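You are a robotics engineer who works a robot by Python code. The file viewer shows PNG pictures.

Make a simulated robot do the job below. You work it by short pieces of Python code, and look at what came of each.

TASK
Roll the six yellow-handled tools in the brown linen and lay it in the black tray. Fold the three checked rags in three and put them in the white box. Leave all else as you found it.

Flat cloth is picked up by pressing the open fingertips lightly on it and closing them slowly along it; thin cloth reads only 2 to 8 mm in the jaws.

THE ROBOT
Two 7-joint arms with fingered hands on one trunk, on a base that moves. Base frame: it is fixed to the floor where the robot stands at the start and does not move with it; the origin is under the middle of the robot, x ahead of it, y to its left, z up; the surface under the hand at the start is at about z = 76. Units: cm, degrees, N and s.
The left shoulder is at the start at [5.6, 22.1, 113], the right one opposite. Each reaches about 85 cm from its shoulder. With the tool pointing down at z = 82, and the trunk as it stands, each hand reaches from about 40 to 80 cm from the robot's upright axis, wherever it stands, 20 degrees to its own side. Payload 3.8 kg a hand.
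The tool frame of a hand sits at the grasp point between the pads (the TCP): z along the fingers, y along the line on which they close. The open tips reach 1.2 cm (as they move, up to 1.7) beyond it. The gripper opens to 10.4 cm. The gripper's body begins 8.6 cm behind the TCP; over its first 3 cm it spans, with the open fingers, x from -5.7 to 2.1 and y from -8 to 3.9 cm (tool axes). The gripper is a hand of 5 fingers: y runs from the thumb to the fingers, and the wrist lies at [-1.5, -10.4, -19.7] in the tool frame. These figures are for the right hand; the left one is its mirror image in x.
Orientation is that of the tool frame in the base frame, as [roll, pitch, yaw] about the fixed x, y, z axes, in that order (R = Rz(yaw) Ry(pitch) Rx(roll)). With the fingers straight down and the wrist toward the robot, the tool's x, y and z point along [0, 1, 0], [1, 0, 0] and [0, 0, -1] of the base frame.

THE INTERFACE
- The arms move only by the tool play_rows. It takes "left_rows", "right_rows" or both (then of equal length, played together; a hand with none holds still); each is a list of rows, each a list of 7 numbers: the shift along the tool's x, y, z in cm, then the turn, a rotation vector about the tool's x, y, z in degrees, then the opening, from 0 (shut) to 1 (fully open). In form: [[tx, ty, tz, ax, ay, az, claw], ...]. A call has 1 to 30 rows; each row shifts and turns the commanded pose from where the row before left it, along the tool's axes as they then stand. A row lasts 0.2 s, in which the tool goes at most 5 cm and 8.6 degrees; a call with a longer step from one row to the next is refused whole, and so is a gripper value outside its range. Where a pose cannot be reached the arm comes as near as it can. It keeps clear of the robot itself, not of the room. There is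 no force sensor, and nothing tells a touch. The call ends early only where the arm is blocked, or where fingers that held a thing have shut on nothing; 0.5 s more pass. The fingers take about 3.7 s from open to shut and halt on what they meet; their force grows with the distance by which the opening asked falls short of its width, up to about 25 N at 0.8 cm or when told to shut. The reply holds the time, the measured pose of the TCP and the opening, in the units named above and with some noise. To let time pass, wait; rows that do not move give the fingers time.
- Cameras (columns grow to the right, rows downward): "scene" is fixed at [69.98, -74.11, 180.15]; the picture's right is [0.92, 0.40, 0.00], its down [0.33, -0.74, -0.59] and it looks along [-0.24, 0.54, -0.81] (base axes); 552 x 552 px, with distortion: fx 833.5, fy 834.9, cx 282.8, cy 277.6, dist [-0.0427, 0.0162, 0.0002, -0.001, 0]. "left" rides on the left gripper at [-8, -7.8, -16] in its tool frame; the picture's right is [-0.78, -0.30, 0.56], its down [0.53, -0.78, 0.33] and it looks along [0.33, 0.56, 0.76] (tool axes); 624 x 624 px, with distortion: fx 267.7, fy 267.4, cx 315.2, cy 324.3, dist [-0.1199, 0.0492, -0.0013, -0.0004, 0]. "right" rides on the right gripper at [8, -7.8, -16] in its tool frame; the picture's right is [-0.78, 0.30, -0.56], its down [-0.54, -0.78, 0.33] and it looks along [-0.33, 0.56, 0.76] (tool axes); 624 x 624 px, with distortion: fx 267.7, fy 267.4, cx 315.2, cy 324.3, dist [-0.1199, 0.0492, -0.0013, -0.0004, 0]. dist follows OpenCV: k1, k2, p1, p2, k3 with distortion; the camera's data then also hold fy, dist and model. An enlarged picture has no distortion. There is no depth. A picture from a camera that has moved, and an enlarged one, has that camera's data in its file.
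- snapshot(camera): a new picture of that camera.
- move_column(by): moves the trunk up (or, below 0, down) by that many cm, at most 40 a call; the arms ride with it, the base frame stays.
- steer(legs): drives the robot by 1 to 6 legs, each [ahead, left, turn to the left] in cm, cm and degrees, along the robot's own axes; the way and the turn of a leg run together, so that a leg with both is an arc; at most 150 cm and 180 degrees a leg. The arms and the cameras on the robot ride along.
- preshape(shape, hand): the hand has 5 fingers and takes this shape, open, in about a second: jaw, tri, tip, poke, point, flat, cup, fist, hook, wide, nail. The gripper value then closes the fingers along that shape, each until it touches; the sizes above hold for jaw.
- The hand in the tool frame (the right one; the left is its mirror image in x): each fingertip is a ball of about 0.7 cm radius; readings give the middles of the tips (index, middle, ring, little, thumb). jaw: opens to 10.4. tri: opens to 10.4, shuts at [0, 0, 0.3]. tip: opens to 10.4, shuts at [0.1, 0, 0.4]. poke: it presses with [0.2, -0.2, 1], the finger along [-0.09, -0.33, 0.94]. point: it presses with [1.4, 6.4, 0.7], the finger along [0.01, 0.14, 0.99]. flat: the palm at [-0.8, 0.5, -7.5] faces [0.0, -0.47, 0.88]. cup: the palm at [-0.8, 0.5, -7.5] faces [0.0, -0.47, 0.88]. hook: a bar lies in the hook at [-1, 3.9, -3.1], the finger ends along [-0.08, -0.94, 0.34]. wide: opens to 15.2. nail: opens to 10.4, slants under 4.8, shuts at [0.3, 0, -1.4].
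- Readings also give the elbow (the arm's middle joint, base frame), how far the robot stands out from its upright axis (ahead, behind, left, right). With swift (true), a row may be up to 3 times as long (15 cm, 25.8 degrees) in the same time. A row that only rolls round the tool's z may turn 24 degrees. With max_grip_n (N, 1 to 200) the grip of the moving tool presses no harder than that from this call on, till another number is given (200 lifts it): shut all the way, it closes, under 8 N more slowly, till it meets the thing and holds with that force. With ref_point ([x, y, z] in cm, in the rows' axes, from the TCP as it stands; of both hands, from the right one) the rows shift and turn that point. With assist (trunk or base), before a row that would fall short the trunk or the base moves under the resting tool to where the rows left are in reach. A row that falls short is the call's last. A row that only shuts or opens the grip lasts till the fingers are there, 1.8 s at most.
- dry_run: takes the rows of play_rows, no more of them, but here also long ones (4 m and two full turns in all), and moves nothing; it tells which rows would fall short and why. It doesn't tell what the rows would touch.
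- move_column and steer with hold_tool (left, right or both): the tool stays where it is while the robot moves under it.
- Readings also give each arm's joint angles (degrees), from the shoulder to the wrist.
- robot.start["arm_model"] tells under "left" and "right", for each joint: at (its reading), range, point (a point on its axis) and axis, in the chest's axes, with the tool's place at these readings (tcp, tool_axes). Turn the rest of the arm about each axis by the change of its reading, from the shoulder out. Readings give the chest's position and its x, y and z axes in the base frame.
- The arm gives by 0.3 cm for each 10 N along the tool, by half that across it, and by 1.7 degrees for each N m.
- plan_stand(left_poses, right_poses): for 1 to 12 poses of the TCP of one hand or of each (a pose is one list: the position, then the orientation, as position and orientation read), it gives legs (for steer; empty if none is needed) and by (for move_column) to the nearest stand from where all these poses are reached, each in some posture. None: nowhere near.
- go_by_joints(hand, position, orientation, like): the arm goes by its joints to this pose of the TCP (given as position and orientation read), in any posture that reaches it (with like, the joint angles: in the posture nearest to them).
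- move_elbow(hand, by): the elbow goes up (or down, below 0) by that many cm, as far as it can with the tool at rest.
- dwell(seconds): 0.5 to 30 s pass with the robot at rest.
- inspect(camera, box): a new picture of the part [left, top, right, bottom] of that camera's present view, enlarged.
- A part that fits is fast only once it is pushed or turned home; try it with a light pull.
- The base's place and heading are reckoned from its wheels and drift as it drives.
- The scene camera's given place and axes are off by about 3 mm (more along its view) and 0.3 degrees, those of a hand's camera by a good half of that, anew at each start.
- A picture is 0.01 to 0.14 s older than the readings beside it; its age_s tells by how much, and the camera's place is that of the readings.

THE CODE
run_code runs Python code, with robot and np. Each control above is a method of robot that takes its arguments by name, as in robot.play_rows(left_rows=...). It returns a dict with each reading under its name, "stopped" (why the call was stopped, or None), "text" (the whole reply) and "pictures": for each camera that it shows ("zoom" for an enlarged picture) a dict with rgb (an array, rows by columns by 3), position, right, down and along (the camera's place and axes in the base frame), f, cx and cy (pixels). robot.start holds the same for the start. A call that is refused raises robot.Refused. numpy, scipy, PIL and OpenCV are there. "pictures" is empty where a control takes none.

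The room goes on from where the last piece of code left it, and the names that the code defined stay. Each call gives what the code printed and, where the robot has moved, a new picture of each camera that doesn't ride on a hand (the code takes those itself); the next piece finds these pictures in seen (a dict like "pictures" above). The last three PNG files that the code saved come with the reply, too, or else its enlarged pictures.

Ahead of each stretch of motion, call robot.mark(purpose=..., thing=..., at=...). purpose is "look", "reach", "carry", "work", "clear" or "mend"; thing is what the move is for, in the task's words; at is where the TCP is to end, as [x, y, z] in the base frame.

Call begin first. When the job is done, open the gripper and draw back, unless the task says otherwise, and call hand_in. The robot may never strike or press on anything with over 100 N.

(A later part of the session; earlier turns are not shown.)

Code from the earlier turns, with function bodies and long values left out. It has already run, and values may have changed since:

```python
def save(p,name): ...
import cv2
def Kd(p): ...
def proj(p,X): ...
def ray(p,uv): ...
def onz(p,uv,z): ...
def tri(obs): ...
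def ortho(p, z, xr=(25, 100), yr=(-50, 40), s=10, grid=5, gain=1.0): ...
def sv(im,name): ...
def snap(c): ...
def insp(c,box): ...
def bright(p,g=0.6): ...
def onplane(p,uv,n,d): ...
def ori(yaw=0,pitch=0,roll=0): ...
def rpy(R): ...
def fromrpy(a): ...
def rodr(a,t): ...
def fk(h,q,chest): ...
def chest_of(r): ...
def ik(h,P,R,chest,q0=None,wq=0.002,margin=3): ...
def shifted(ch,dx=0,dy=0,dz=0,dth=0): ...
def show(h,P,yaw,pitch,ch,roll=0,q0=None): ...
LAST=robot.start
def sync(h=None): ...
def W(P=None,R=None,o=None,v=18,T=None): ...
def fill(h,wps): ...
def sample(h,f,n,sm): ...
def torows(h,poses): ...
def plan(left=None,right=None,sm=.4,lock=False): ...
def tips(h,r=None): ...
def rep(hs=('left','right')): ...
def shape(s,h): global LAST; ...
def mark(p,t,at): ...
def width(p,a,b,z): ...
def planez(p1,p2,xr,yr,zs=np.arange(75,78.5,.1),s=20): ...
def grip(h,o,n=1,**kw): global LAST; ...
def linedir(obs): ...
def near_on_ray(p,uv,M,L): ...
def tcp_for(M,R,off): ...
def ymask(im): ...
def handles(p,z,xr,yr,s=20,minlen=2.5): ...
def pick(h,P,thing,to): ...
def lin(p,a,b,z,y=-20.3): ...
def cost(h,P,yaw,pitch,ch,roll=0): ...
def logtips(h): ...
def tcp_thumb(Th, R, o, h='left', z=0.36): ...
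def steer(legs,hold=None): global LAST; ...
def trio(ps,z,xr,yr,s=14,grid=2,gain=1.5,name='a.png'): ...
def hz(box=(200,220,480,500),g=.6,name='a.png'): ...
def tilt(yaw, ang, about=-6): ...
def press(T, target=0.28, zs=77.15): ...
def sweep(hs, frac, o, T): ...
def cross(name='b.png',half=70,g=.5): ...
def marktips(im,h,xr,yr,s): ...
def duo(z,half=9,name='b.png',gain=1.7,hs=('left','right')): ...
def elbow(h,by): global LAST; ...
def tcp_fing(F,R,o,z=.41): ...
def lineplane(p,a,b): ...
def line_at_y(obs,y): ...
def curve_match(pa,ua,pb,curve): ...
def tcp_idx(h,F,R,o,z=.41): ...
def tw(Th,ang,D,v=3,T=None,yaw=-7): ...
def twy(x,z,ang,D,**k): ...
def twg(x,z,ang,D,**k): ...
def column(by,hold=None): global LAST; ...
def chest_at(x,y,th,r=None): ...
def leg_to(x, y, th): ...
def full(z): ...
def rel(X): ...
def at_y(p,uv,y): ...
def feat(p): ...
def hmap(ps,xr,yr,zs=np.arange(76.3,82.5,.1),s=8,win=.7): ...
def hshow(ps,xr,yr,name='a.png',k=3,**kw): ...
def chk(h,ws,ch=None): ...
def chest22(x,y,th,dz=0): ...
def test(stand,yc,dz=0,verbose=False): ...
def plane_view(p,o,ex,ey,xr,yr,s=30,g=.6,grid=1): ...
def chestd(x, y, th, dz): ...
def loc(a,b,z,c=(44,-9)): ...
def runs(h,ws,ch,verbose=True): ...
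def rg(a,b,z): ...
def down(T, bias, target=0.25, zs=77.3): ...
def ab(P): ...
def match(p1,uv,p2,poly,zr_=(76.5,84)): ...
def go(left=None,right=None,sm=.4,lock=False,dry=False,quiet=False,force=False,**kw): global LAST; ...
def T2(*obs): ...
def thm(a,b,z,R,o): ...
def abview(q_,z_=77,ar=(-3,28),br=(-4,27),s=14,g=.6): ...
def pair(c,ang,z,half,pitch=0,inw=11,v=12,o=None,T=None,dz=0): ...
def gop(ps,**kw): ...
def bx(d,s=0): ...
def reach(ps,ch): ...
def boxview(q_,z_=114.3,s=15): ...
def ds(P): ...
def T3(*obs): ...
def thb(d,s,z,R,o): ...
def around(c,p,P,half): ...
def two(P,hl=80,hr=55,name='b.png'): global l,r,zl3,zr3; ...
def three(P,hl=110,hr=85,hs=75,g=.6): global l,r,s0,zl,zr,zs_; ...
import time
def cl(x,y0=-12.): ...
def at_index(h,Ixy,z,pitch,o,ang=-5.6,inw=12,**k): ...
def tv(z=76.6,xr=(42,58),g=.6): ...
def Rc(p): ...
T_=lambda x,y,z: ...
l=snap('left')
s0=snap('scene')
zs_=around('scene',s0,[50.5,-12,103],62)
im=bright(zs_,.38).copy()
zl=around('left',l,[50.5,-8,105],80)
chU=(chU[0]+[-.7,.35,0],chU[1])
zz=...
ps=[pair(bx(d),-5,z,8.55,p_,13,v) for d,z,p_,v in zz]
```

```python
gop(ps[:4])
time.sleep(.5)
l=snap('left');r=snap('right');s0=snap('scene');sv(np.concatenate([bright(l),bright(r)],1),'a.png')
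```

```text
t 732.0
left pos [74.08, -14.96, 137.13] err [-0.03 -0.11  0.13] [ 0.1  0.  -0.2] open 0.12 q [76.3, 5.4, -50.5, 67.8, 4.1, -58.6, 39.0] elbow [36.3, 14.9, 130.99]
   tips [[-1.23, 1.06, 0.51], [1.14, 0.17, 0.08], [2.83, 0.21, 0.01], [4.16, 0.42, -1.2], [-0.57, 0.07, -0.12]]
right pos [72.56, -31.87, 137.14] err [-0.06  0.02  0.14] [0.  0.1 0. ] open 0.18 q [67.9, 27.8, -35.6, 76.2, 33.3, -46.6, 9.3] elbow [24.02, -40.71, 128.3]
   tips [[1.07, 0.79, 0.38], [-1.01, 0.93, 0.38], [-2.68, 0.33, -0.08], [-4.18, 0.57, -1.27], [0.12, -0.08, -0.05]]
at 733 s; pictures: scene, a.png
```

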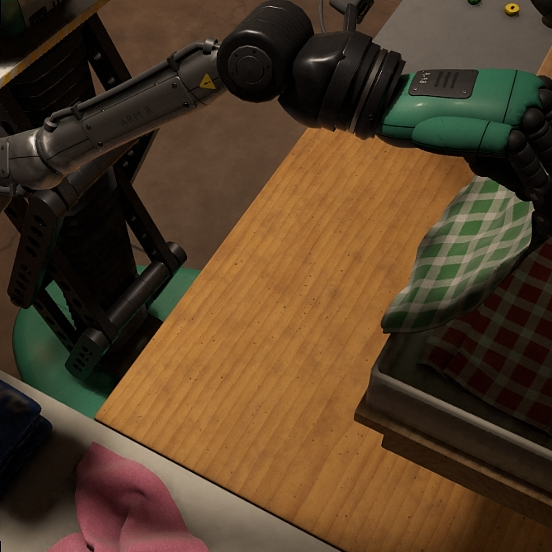

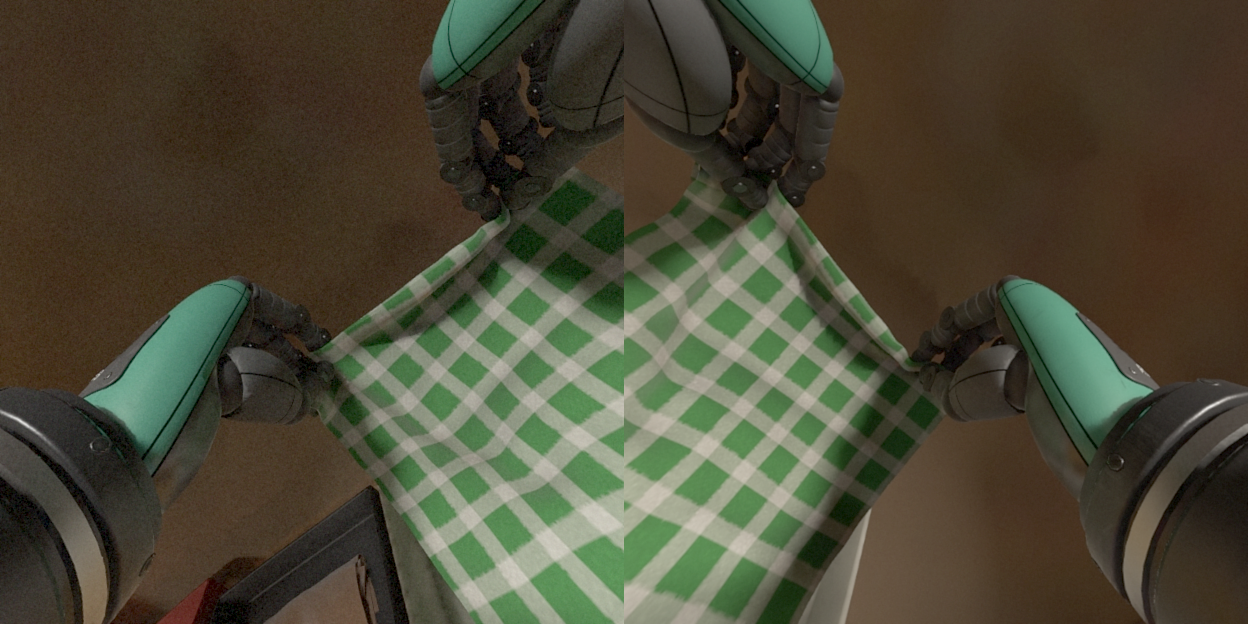

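```python
gop([pair(bx(12),-5,136.3,8.55,45,13,6),pair(bx(14.8),-5,135.2,8.55,47,13,4)])
time.sleep(.5)
s0=snap('scene');zs_=insp('scene',[350,170,552,450]);sv(bright(zs_,.45),'b.png');sv(boxview(s0,115.6),'a.png')
```

```text
t 734.7
left pos [79.81, -15.52, 135.32] err [-0.08 -0.17  0.12] [-0.   0.2 -0.2] open 0.12 q [79.3, -0.8, -51.0, 47.4, -1.7, -42.5, 42.1] elbow [35.91, 11.7, 132.51]
   tips [[-1.23, 1.06, 0.51], [1.14, 0.17, 0.08], [2.83, 0.21, 0.01], [4.16, 0.42, -1.2], [-0.57, 0.07, -0.12]]
right pos [78.4, -32.44, 135.32] err [-0.   -0.06  0.12] [-0.1 -0.3 -0.3] open 0.18 q [71.7, 20.2, -37.4, 57.4, 33.0, -31.8, 2.9] elbow [26.4, -37.3, 129.5]
   tips [[1.07, 0.79, 0.38], [-1.01, 0.93, 0.38], [-2.68, 0.33, -0.08], [-4.18, 0.57, -1.27], [0.12, -0.08, -0.05]]
at 735 s; pictures: scene, b.png, a.png
```

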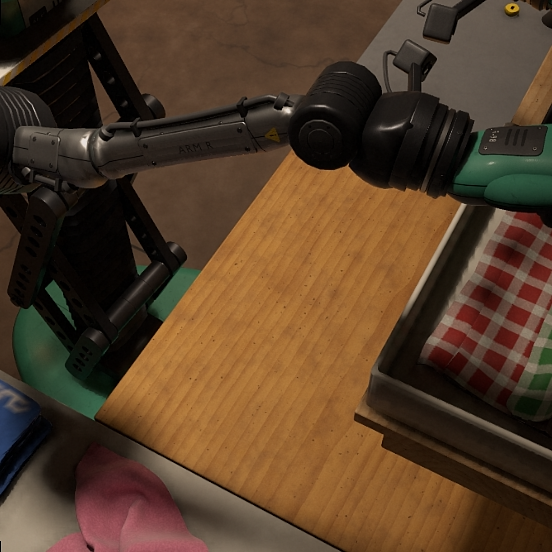

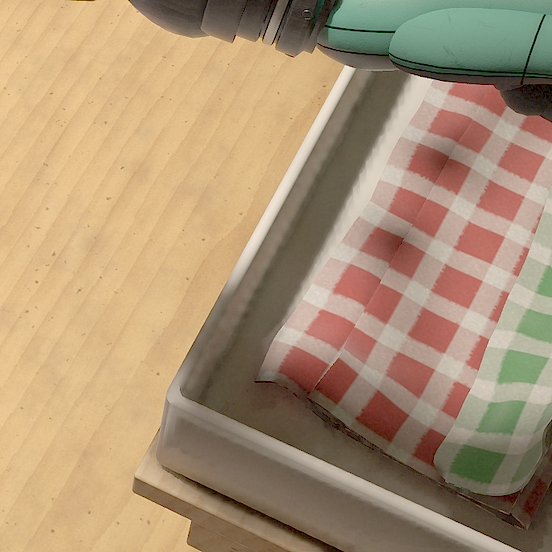

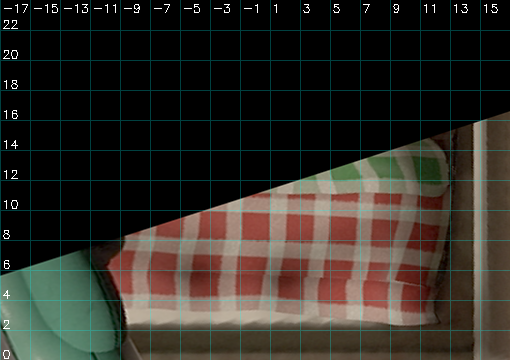

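```python
mark('mend','green rag',[*bx(10,-8.5),134.8])
gop([pair(bx(12.5),-5,138.8,8.5,44,13,7),pair(bx(7),-5,140.3,8.5,41,13,7),pair(bx(2.3),-5,139.6,8.5,38,13,4)],quiet=True)
time.sleep(.8)
gop([pair(bx(3.2),-5,138.6,8.5,38,13,3),pair(bx(6.5),-5,137.5,8.5,40,13,4),pair(bx(10),-5,135,8.5,43,13,5)])
time.sleep(.3)
s0=snap('scene');zs_=insp('scene',[350,170,552,450]);sv(bright(zs_,.45),'b.png');sv(boxview(s0,115.6),'a.png')
```

```text
t 742.1
left pos [75.11, -15.13, 135.14] err [ 0.01 -0.14  0.14] [ 0.1  0.1 -0.1] open 0.12 q [74.6, 4.2, -50.0, 65.0, 1.9, -55.8, 39.3] elbow [36.0, 14.31, 130.19]
   tips [[-1.23, 1.06, 0.51], [1.14, 0.17, 0.08], [2.83, 0.21, 0.01], [4.16, 0.42, -1.2], [-0.57, 0.07, -0.12]]
right pos [73.59, -31.93, 135.16] err [-0.03 -0.01  0.16] [ 0.   0.1 -0.1] open 0.18 q [67.0, 27.0, -36.7, 73.7, 32.6, -43.4, 9.2] elbow [24.09, -40.31, 127.78]
   tips [[1.07, 0.79, 0.38], [-1.01, 0.93, 0.38], [-2.68, 0.33, -0.08], [-4.18, 0.57, -1.27], [0.28, 0.02, 0.07]]
at 743 s; pictures: scene, b.png, a.png
```

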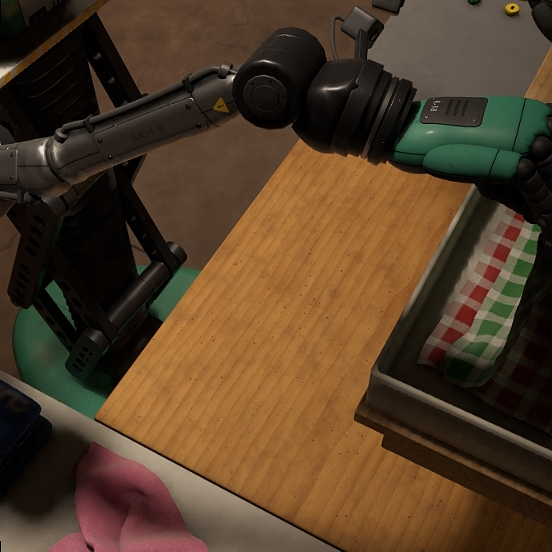

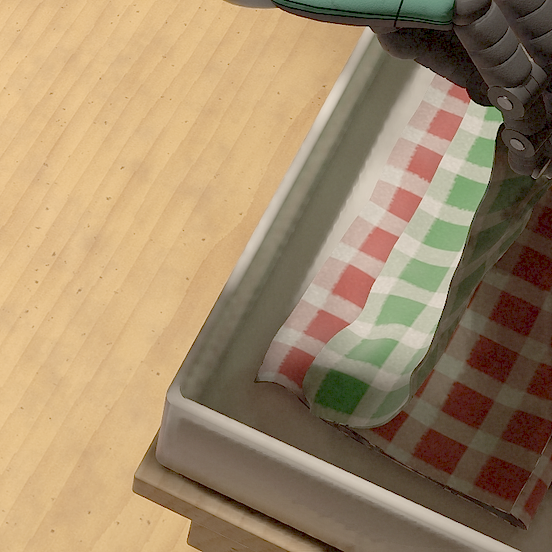

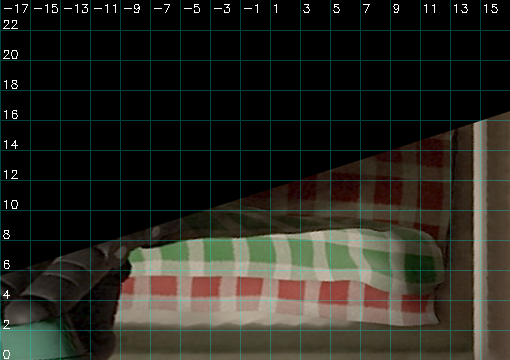

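```python
mark('work','green rag',[*bx(7.5,-8.5),118])
gop([pair(bx(14.6),-5,130.5,8.5,47,13,7),pair(bx(17.2),-5,126.8,8.5,48,13,6),pair(bx(15.8),-5,124,8.5,42,13,5),pair(bx(12.2),-5,121.2,8.5,31,13,6),pair(bx(9.5),-5,119.3,8.5,24,13,5)])
l=snap('left');r=snap('right');s0=snap('scene');sv(np.concatenate([bright(l,.5),bright(r,.5)],1),'a.png')
zs_=insp('scene',[350,170,552,450]);sv(bright(zs_,.45),'b.png')
```

```text
t 747.0
left pos [74.58, -15.05, 119.46] err [-0.03 -0.11  0.16] [ 0.3 -0.  -0.3] open 0.12 q [71.9, 3.7, -58.5, 54.2, 17.1, -54.4, 39.8] elbow [35.61, 13.92, 128.4]
   tips [[-1.23, 1.06, 0.51], [1.14, 0.17, 0.08], [2.83, 0.21, 0.01], [4.16, 0.42, -1.2], [-0.57, 0.07, -0.12]]
right pos [73.08, -31.92, 119.45] err [-0.04 -0.04  0.15] [-0.  -0.3 -0.3] open 0.18 q [63.6, 25.3, -43.4, 63.6, 40.1, -46.6, 6.8] elbow [24.0, -39.19, 125.83]
   tips [[1.07, 0.79, 0.38], [-1.01, 0.93, 0.38], [-2.68, 0.33, -0.08], [-4.18, 0.57, -1.27], [0.28, 0.02, 0.07]]
at 747 s; pictures: scene, a.png, b.png
```

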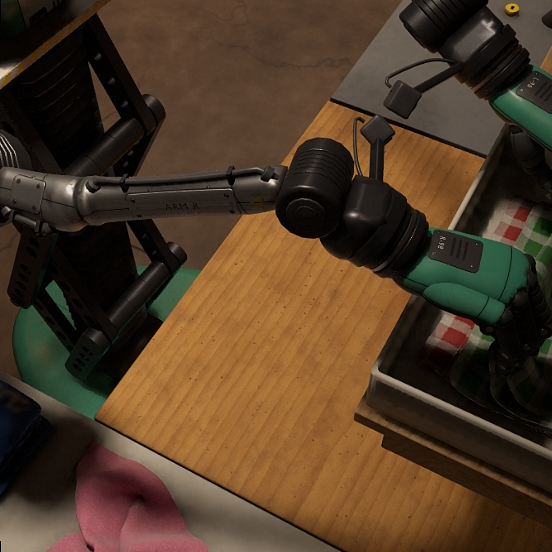

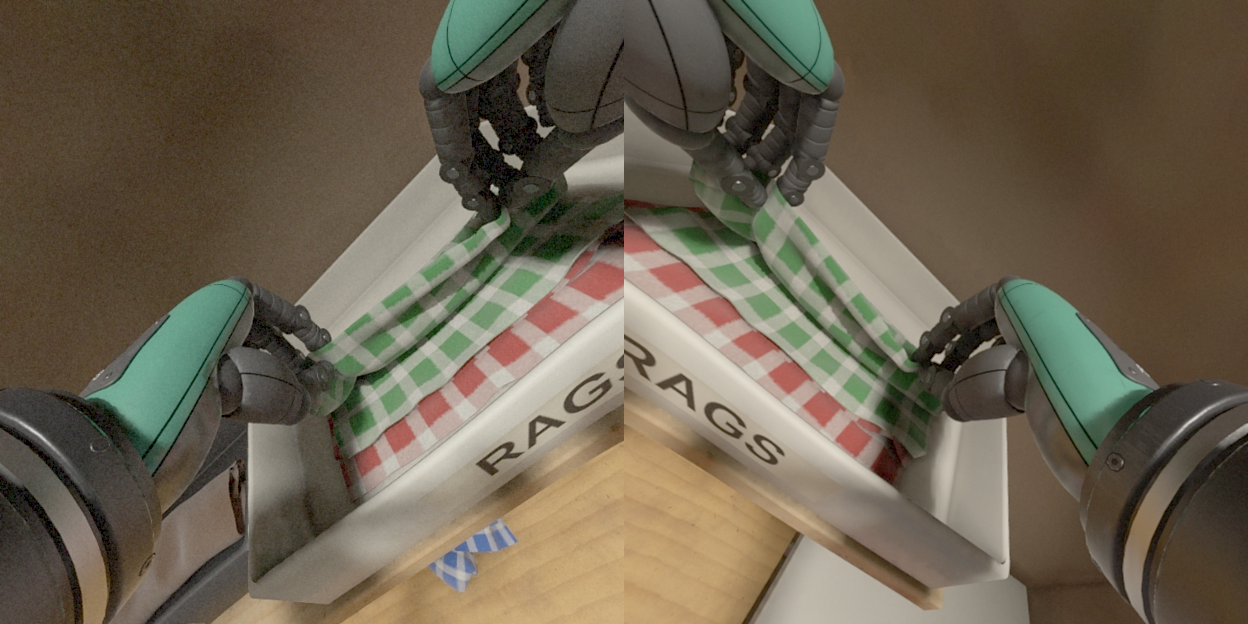

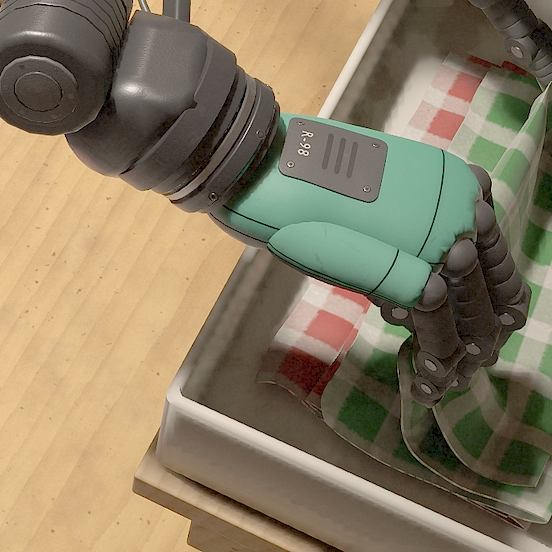

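```python
gop([pair(bx(7.0),-5,117.4,8.65,20,13,4)],quiet=True)
mark('clear','green rag',[*bx(2,-9),129])
gop([pair(bx(6.9),-5,117.4,8.65,19,13,4,o=.2,T=.9),pair(bx(5.4),-5,119.3,8.7,11,13,4,o=.26),pair(bx(4.5),-5,124,8.9,14,13,9,o=.3),pair(bx(1),-5,129,10,20,12,10,o=.3)],sm=.25)
l=snap('left');r=snap('right');s0=snap('scene');sv(np.concatenate([bright(l,.5),bright(r,.5)],1),'a.png')
zs_=insp('scene',[350,170,552,450]);sv(bright(zs_,.45),'b.png');sv(np.concatenate([boxview(l,116.3,18),boxview(r,116.3,18)],1),'c.png')
```

```text
t 752.4
left pos [66.24, -12.84, 129.17] err [-0.03 -0.12  0.17] [ 0.3 -0.1 -0.2] open 2.82 q [75.4, 12.7, -55.4, 80.6, 25.1, -79.0, 41.6] elbow [36.48, 18.5, 130.41]
   tips [[-0.54, 2.16, 0.46], [1.09, 2.25, 0.41], [2.76, 2.34, -0.02], [4.24, 2.5, -1.24], [-0.05, -2.37, 0.33]]
right pos [64.52, -32.63, 129.13] err [-0.    0.02  0.13] [ 0.  -0.4 -0.1] open 3.06 q [64.6, 36.2, -37.7, 87.0, 44.9, -68.4, 13.7] elbow [21.1, -43.99, 127.59]
   tips [[0.61, 2.29, 0.43], [-1.09, 2.21, 0.43], [-2.8, 2.38, -0.04], [-4.19, 2.44, -1.2], [-0.01, -2.28, 0.33]]
at 752 s; pictures: scene, a.png, b.png, c.png
```

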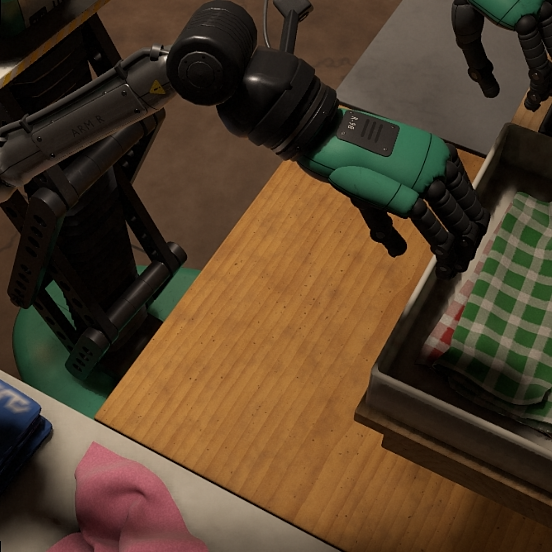

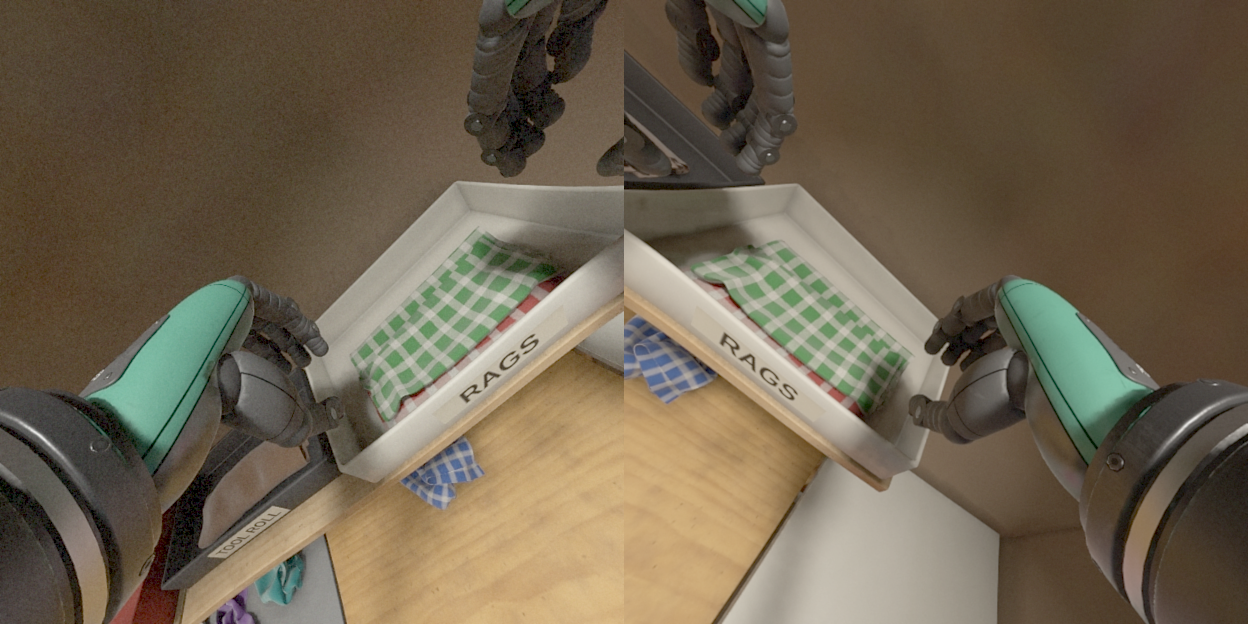

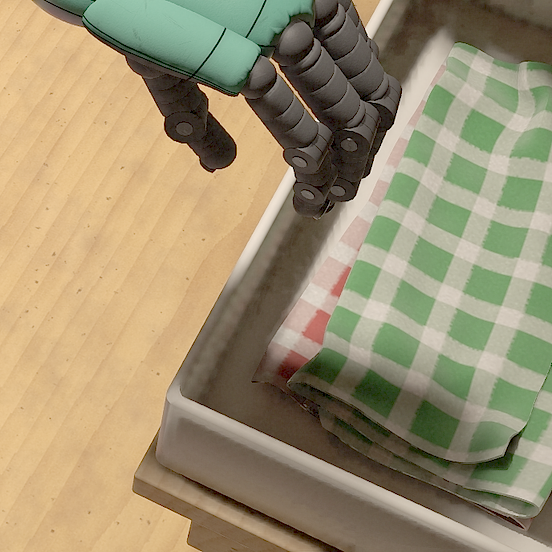

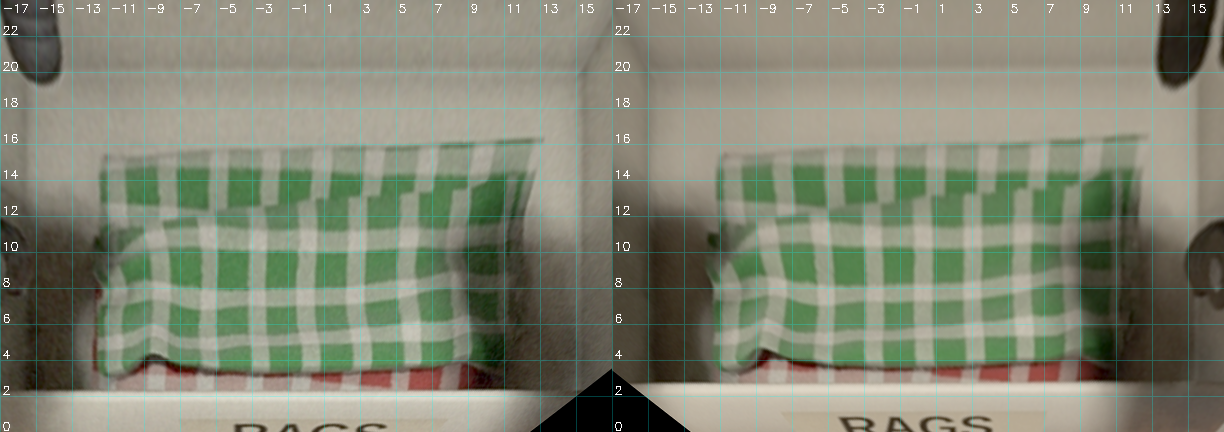

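```python
zl=around('left',l,[*bx(10,7),116.5],60);zr=around('right',r,[*bx(10,7),116.5],60);sv(np.concatenate([bright(zl,.5),bright(zr,.5)],1),'a.png')
zl2=around('left',l,[*bx(11,-8),116.5],60);zr2=around('right',r,[*bx(11,-8),116.5],60);sv(np.concatenate([bright(zl2,.5),bright(zr2,.5)],1),'c.png')
zs_=insp('scene',[472,170,552,250]);sv(bright(zs_,.45),'b.png')
```

```text
at 752 s; pictures: a.png, c.png, b.png
```

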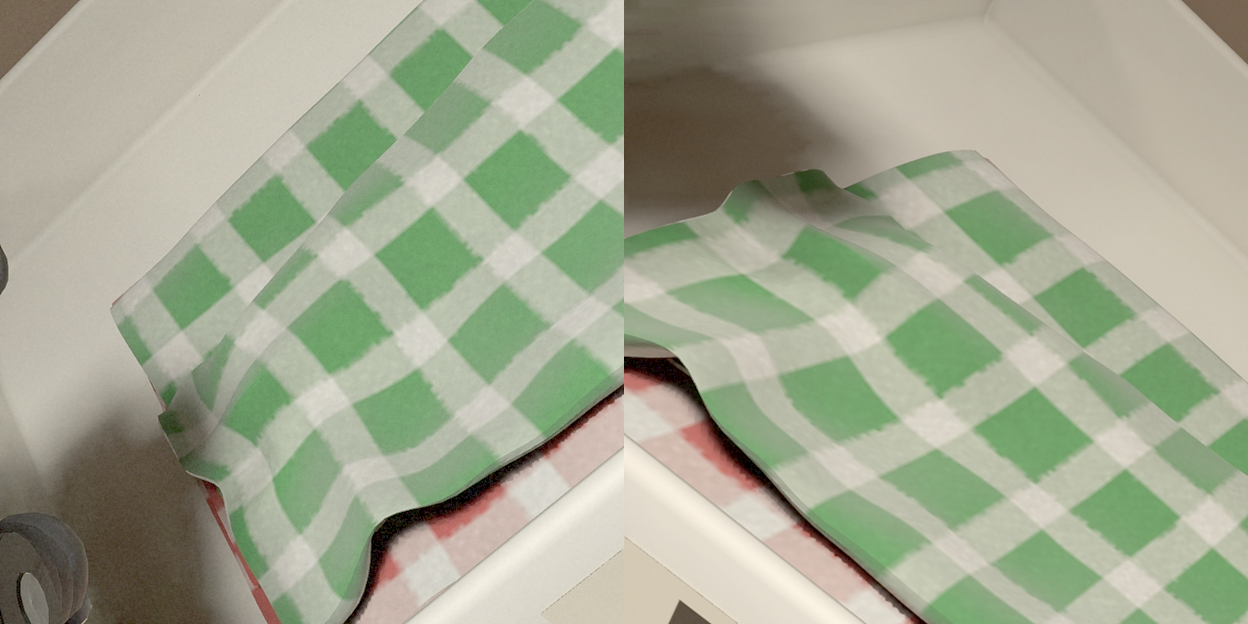

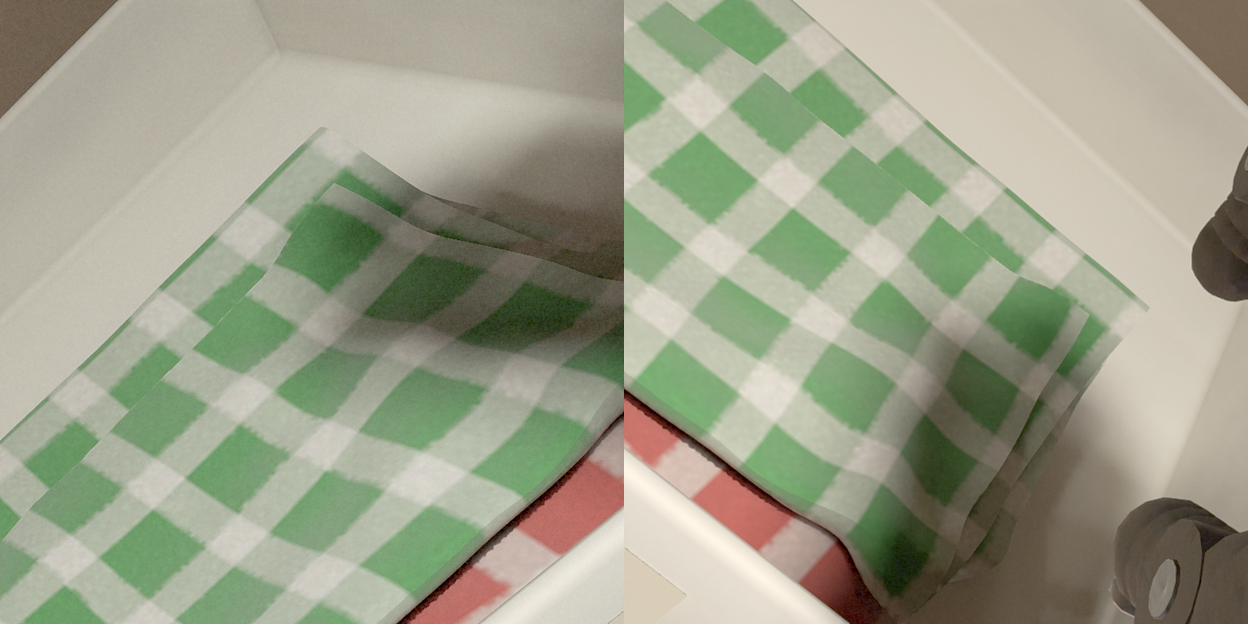

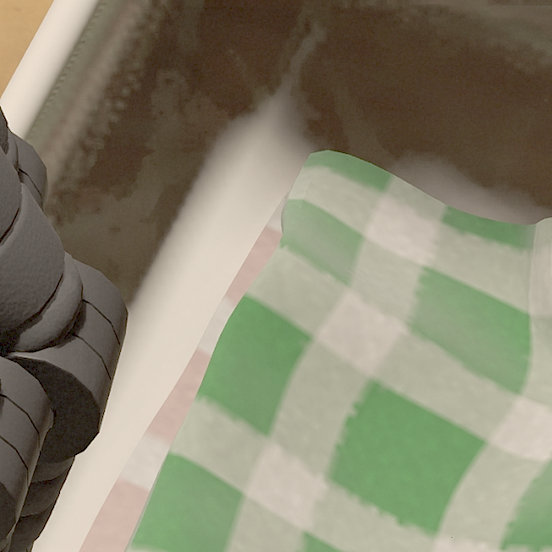

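```python
mark('reach','blue rag',[70,-10,80])
ok=go(left=[W([57,-5,129],ori(-15,26,-4),.3,v=16),W([52,3,121],ori(-14,32,-6),v=14)],right=[W([56,-30,129],ori(6,26,4),.3,v=16),W([52,-25,121],ori(8,34,6),v=14)],lock=True)
if ok: column(-27)
l=snap('left');r=snap('right');zl=around('left',l,[80,-5,77.5],75);zr=around('right',r,[80,-5,77.5],75)
sv(np.concatenate([bright(l),bright(r)],1),'a.png');sv(bright(zl,.6),'b.png');sv(bright(zr,.6),'c.png')
```

```text
t 754.9
left pos [52.06, 3.0, 121.2] err [0.06 0.   0.2 ] [ 0.2  0.2 -0.3] open 2.82 q [36.2, 59.3, -42.7, 137.8, 14.4, -65.2, 64.8] elbow [22.89, 40.9, 124.0]
   tips [[-0.54, 2.16, 0.46], [1.09, 2.25, 0.41], [2.76, 2.34, -0.02], [4.24, 2.5, -1.24], [-0.05, -2.37, 0.33]]
right pos [51.99, -24.97, 121.05] err [-0.01  0.03  0.05] [-0.  -0.2 -0.3] open 3.06 q [25.4, 52.9, -26.7, 126.5, 29.8, -47.9, 38.8] elbow [7.39, -48.5, 120.4]
   tips [[0.61, 2.29, 0.43], [-1.09, 2.21, 0.43], [-2.8, 2.38, -0.04], [-4.19, 2.44, -1.2], [-0.01, -2.28, 0.33]]
the arm was blocked; the commanded pose is now the measured one [-17.1, 28.5] [6.26, -3.19, 109.47] [[0.9649, -0.1548, -0.2121], [0.1584, 0.9874, -0.0002], [0.2094, -0.0334, 0.9773]] [56.0, 37.0, 52.0, 52.0]
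left pos [53.43, 2.82, 88.53] err [0. 0. 0.] [0. 0. 0.] open 2.82 q [26.2, 52.0, -28.3, 142.6, 12.8, -69.7, 55.5] elbow [24.09, 38.79, 90.79]
   tips [[-0.54, 2.16, 0.46], [1.09, 2.25, 0.41], [2.76, 2.34, -0.02], [4.24, 2.5, -1.24], [-0.05, -2.37, 0.33]]
right pos [52.06, -25.03, 94.7] err [0. 0. 0.] [0. 0. 0.] open 3.06 q [22.8, 50.8, -12.5, 139.2, 29.8, -54.9, 36.0] elbow [9.29, -48.61, 90.48]
   tips [[0.61, 2.29, 0.43], [-1.09, 2.21, 0.43], [-2.8, 2.38, -0.04], [-4.19, 2.44, -1.2], [-0.01, -2.28, 0.33]]
at 759 s; pictures: scene, a.png, b.png, c.png
```

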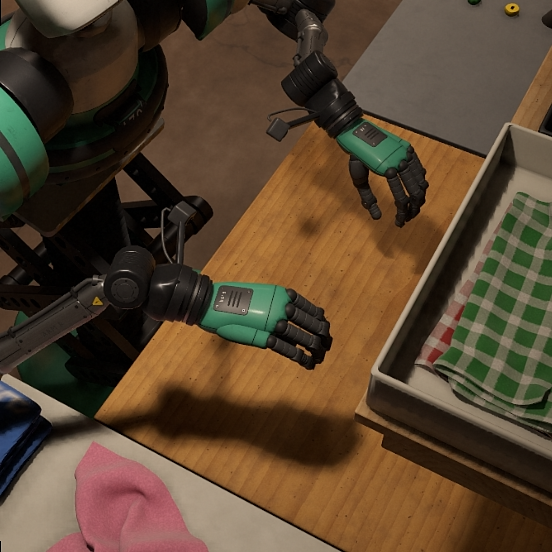

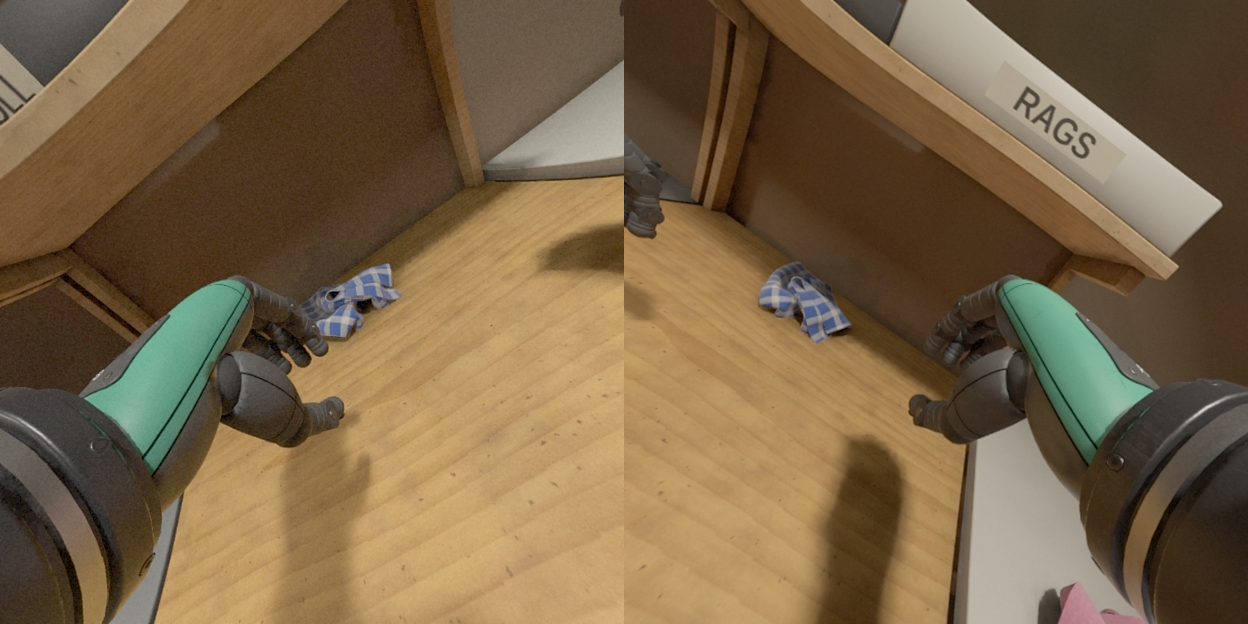

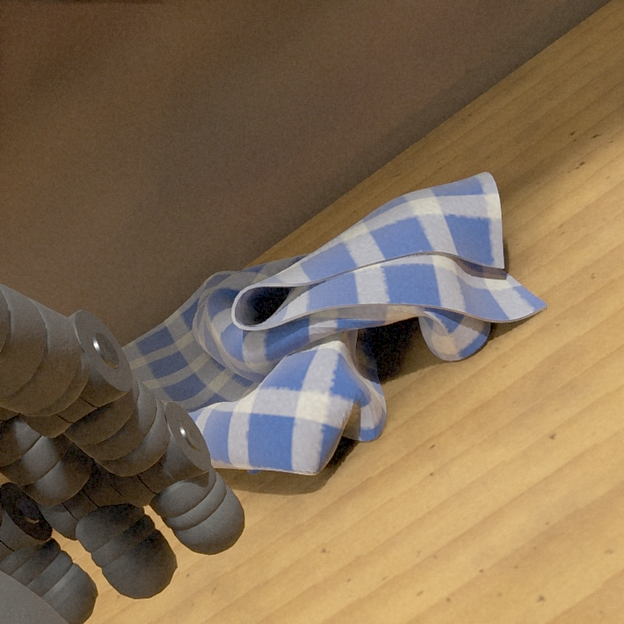

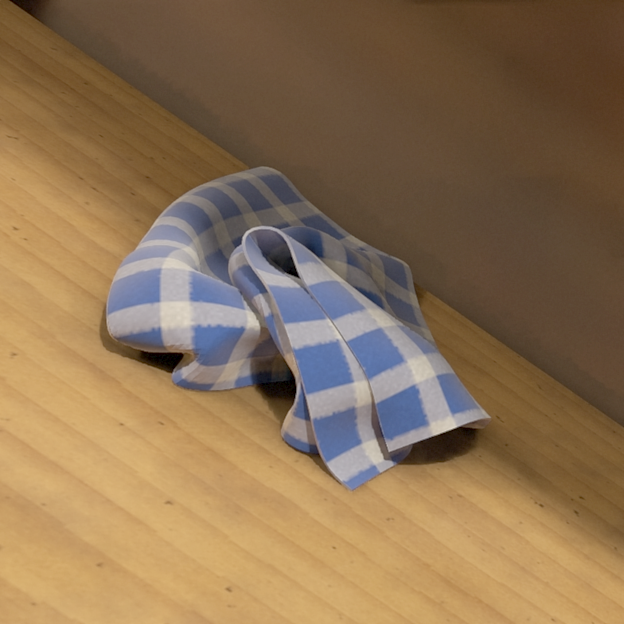

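```python
print(LAST['text'][:900])
st=robot.start['pictures']
ims=[]
for c in ('left','right','scene'):
    im=bright(st[c],.6).copy()
    for P in ([24,38.8,85],[24,38.8,77],[35,39,77],[35,25,77]):
        u=proj(st[c],[P])[0].astype(int);cv2.circle(im,tuple(int(x) for x in u),4,(255,0,0),-1)
    ims.append(cv2.resize(im,(624,624)))
sv(np.concatenate(ims[:2],1),'a.png');sv(ims[2],'b.png')
```

```text
clock: 758.7
left_position: [53.43, 2.82, 88.53]
left_orientation: [155.3, 6.0, 73.2]
left_opening: 2.82
left_shape: jaw
left_fingertips: [[-0.54, 2.16, 0.46], [1.09, 2.25, 0.41], [2.76, 2.34, -0.02], [4.24, 2.5, -1.24], [-0.05, -2.37, 0.33]]
left_joint angles: [26.2, 52.0, -28.3, 142.6, 12.8, -69.7, 55.5]
left_elbow: [24.09, 38.79, 90.79]
right_position: [52.06, -25.03, 94.7]
right_orientation: [146.0, -5.1, 101.1]
right_opening: 3.06
right_shape: jaw
right_fingertips: [[0.61, 2.29, 0.43], [-1.09, 2.21, 0.43], [-2.8, 2.38, -0.04], [-4.19, 2.44, -1.2], [-0.01, -2.28, 0.33]]
right_joint angles: [22.8, 50.8, -12.5, 139.2, 29.8, -54.9, 36.0]
right_elbow: [9.29, -48.61, 90.48]
trunk travel left (down, up): [-17.1, 28.5]
robot x, y, heading: [3.0, -2.94, -9.0]
stands out: [56.0, 37.0, 52.0, 52.0]
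chest position: [6.26, -3.19, 109.47]
chest axes: [[0.9649, -0.1548, -0.2121], [0.1584, 0.9874, -
at 759 s; pictures: a.png, b.png
```

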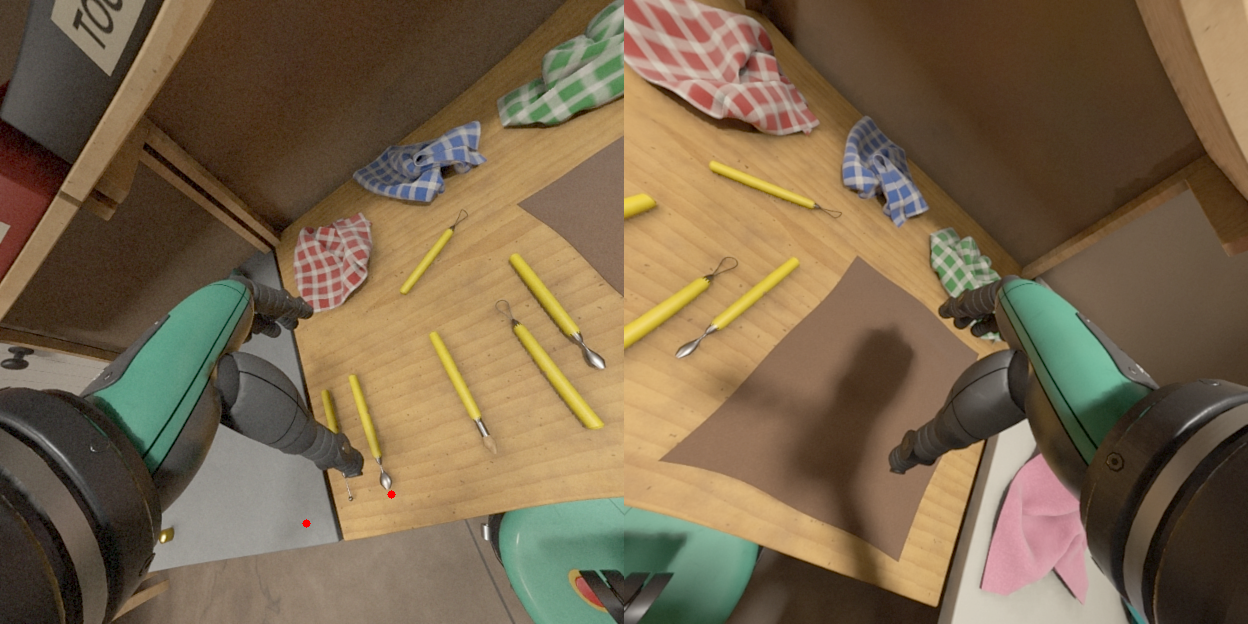

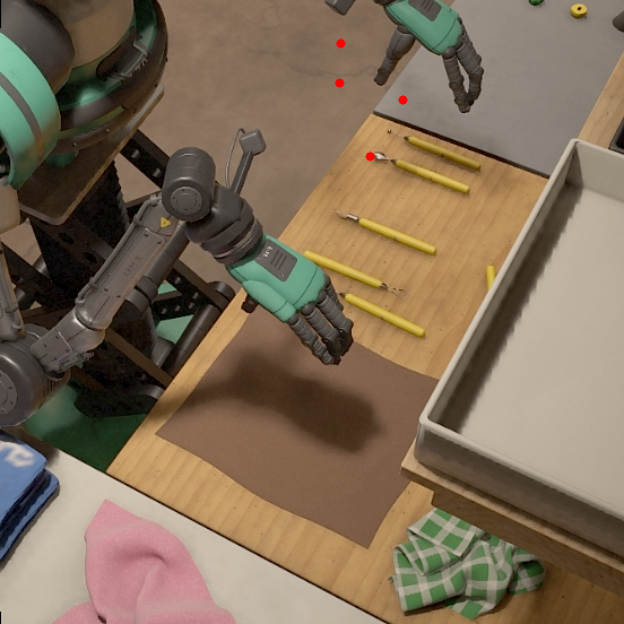

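```python
zl=around('left',l,[78,-8,78],48);zr=around('right',r,[78,-8,78],50)
sv(np.concatenate([bright(zl,.6),bright(zr,.6)],1),'a.png')
```

```text
at 759 s; pictures: a.png
```

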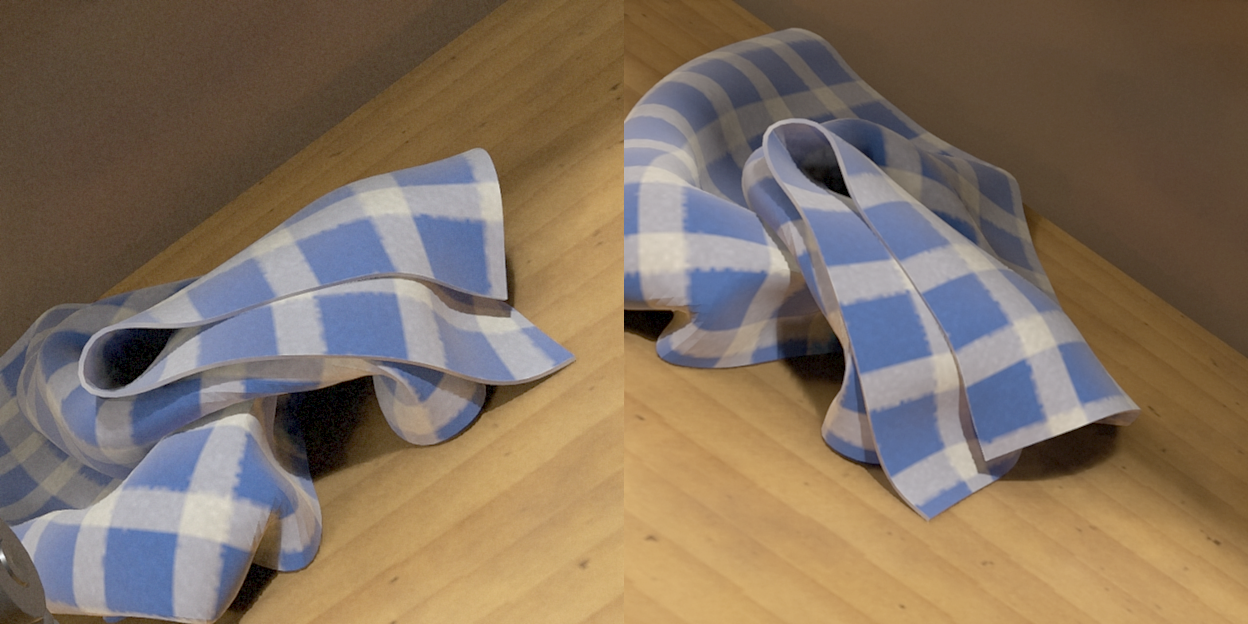

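```python
pp_={'K1':((577,360),(303,521)),'K2':((507,299),(362,461)),'fold2':((483,149),(517,410)),'loop':((82,372),(170,120)),
'a1':((487,383),(275,490)),'a2':((408,360),(246,395)),'a3':((300,356),(220,305)),'a4':((185,377),(183,215)),
'b1':((418,276),(333,365)),'b2':((290,294),(283,275)),'K1l':((515,310),(372,480)),'K2l':((497,192),(450,428)),'x':((385,200),(408,338))}
Q={}
for k_,(a,b) in pp_.items():
    Q[k_],res=tri([(zl,a),(zr,b)]);print(k_,Q[k_],res)
ch_=['K1','a1','a2','a3','a4','loop','b2','b1','K2'];d_=[round(float(np.linalg.norm(Q[ch_[i]]-Q[ch_[i+1]])),1) for i in range(len(ch_)-1)];print(d_,sum(d_))
```

```text
K1 [ 71.98 -11.74  75.97] [0.02, 0.02]
K2 [ 74.44 -11.77  76.95] [0.06, 0.06]
fold2 [ 77.95 -14.22  78.92] [0.01, 0.01]
loop [76.65 -2.19 81.59] [0.03, 0.03]
a1 [ 73.84 -10.2   75.34] [0.35, 0.35]
a2 [73.1  -8.56 77.94] [0.23, 0.23]
a3 [74.02 -6.58 79.34] [0.24, 0.24]
a4 [75.38 -4.13 80.18] [0.14, 0.14]
b1 [73.96 -9.96 79.4 ] [0.01, 0.01]
b2 [75.04 -7.35 80.44] [0.12, 0.12]
K1l [ 75.25 -12.09  76.  ] [0.06, 0.06]
K2l [ 75.58 -13.22  78.82] [0.15, 0.15]
x [ 76.15 -10.84  80.27] [0.16, 0.16]
[2.5, 3.2, 2.6, 2.9, 2.7, 5.5, 3.0, 3.1] 25.5
at 759 s; pictures: none, as the robot has not moved
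```

```python
chB=chest_of(LAST)
go(left=[W([62,1,88],ori(-22,22,-6),.3,v=12)],right=[W([60,-21,89],ori(18,26,6),.3,v=14),W([66,-16,84],ori(24,20,4),.28,v=9)],lock=False)
l=snap('left');r=snap('right');zl=around('left',l,[75,-10,78],55);zr=around('right',r,[75,-10,78],60)
sv(np.concatenate([bright(l),bright(r)],1),'a.png');sv(np.concatenate([bright(zl,.6),bright(zr,.6)],1),'b.png')
```

```text
STOPPED ['right'] stopped in row 8 (right hand): the arm was blocked; the commanded pose is now the measured one clock: 761.3
left_position: [61.94, 1.18, 87.95]
left_orientation: [157.5, 5.5, 66.0]
left_opening: 2.82
left_shape: jaw
left_fingertips: [[-0.54, 2.16, 0.46], [1.09, 2.25, 0.41], [2.76, 2.34, -0.02], [4.24, 2.5, -1.24], [-0.05, -2.37, 0.33]]
left_joint angles: [40.4, 45.4, -32.3, 122.4, 27.5, -60.8, 39.3]
left_elbow: [29.01, 35.62, 90.81]
right_position: [61.15, -20.43, 88.23]
right_orientation:
at 761 s; pictures: scene, a.png, b.png
```

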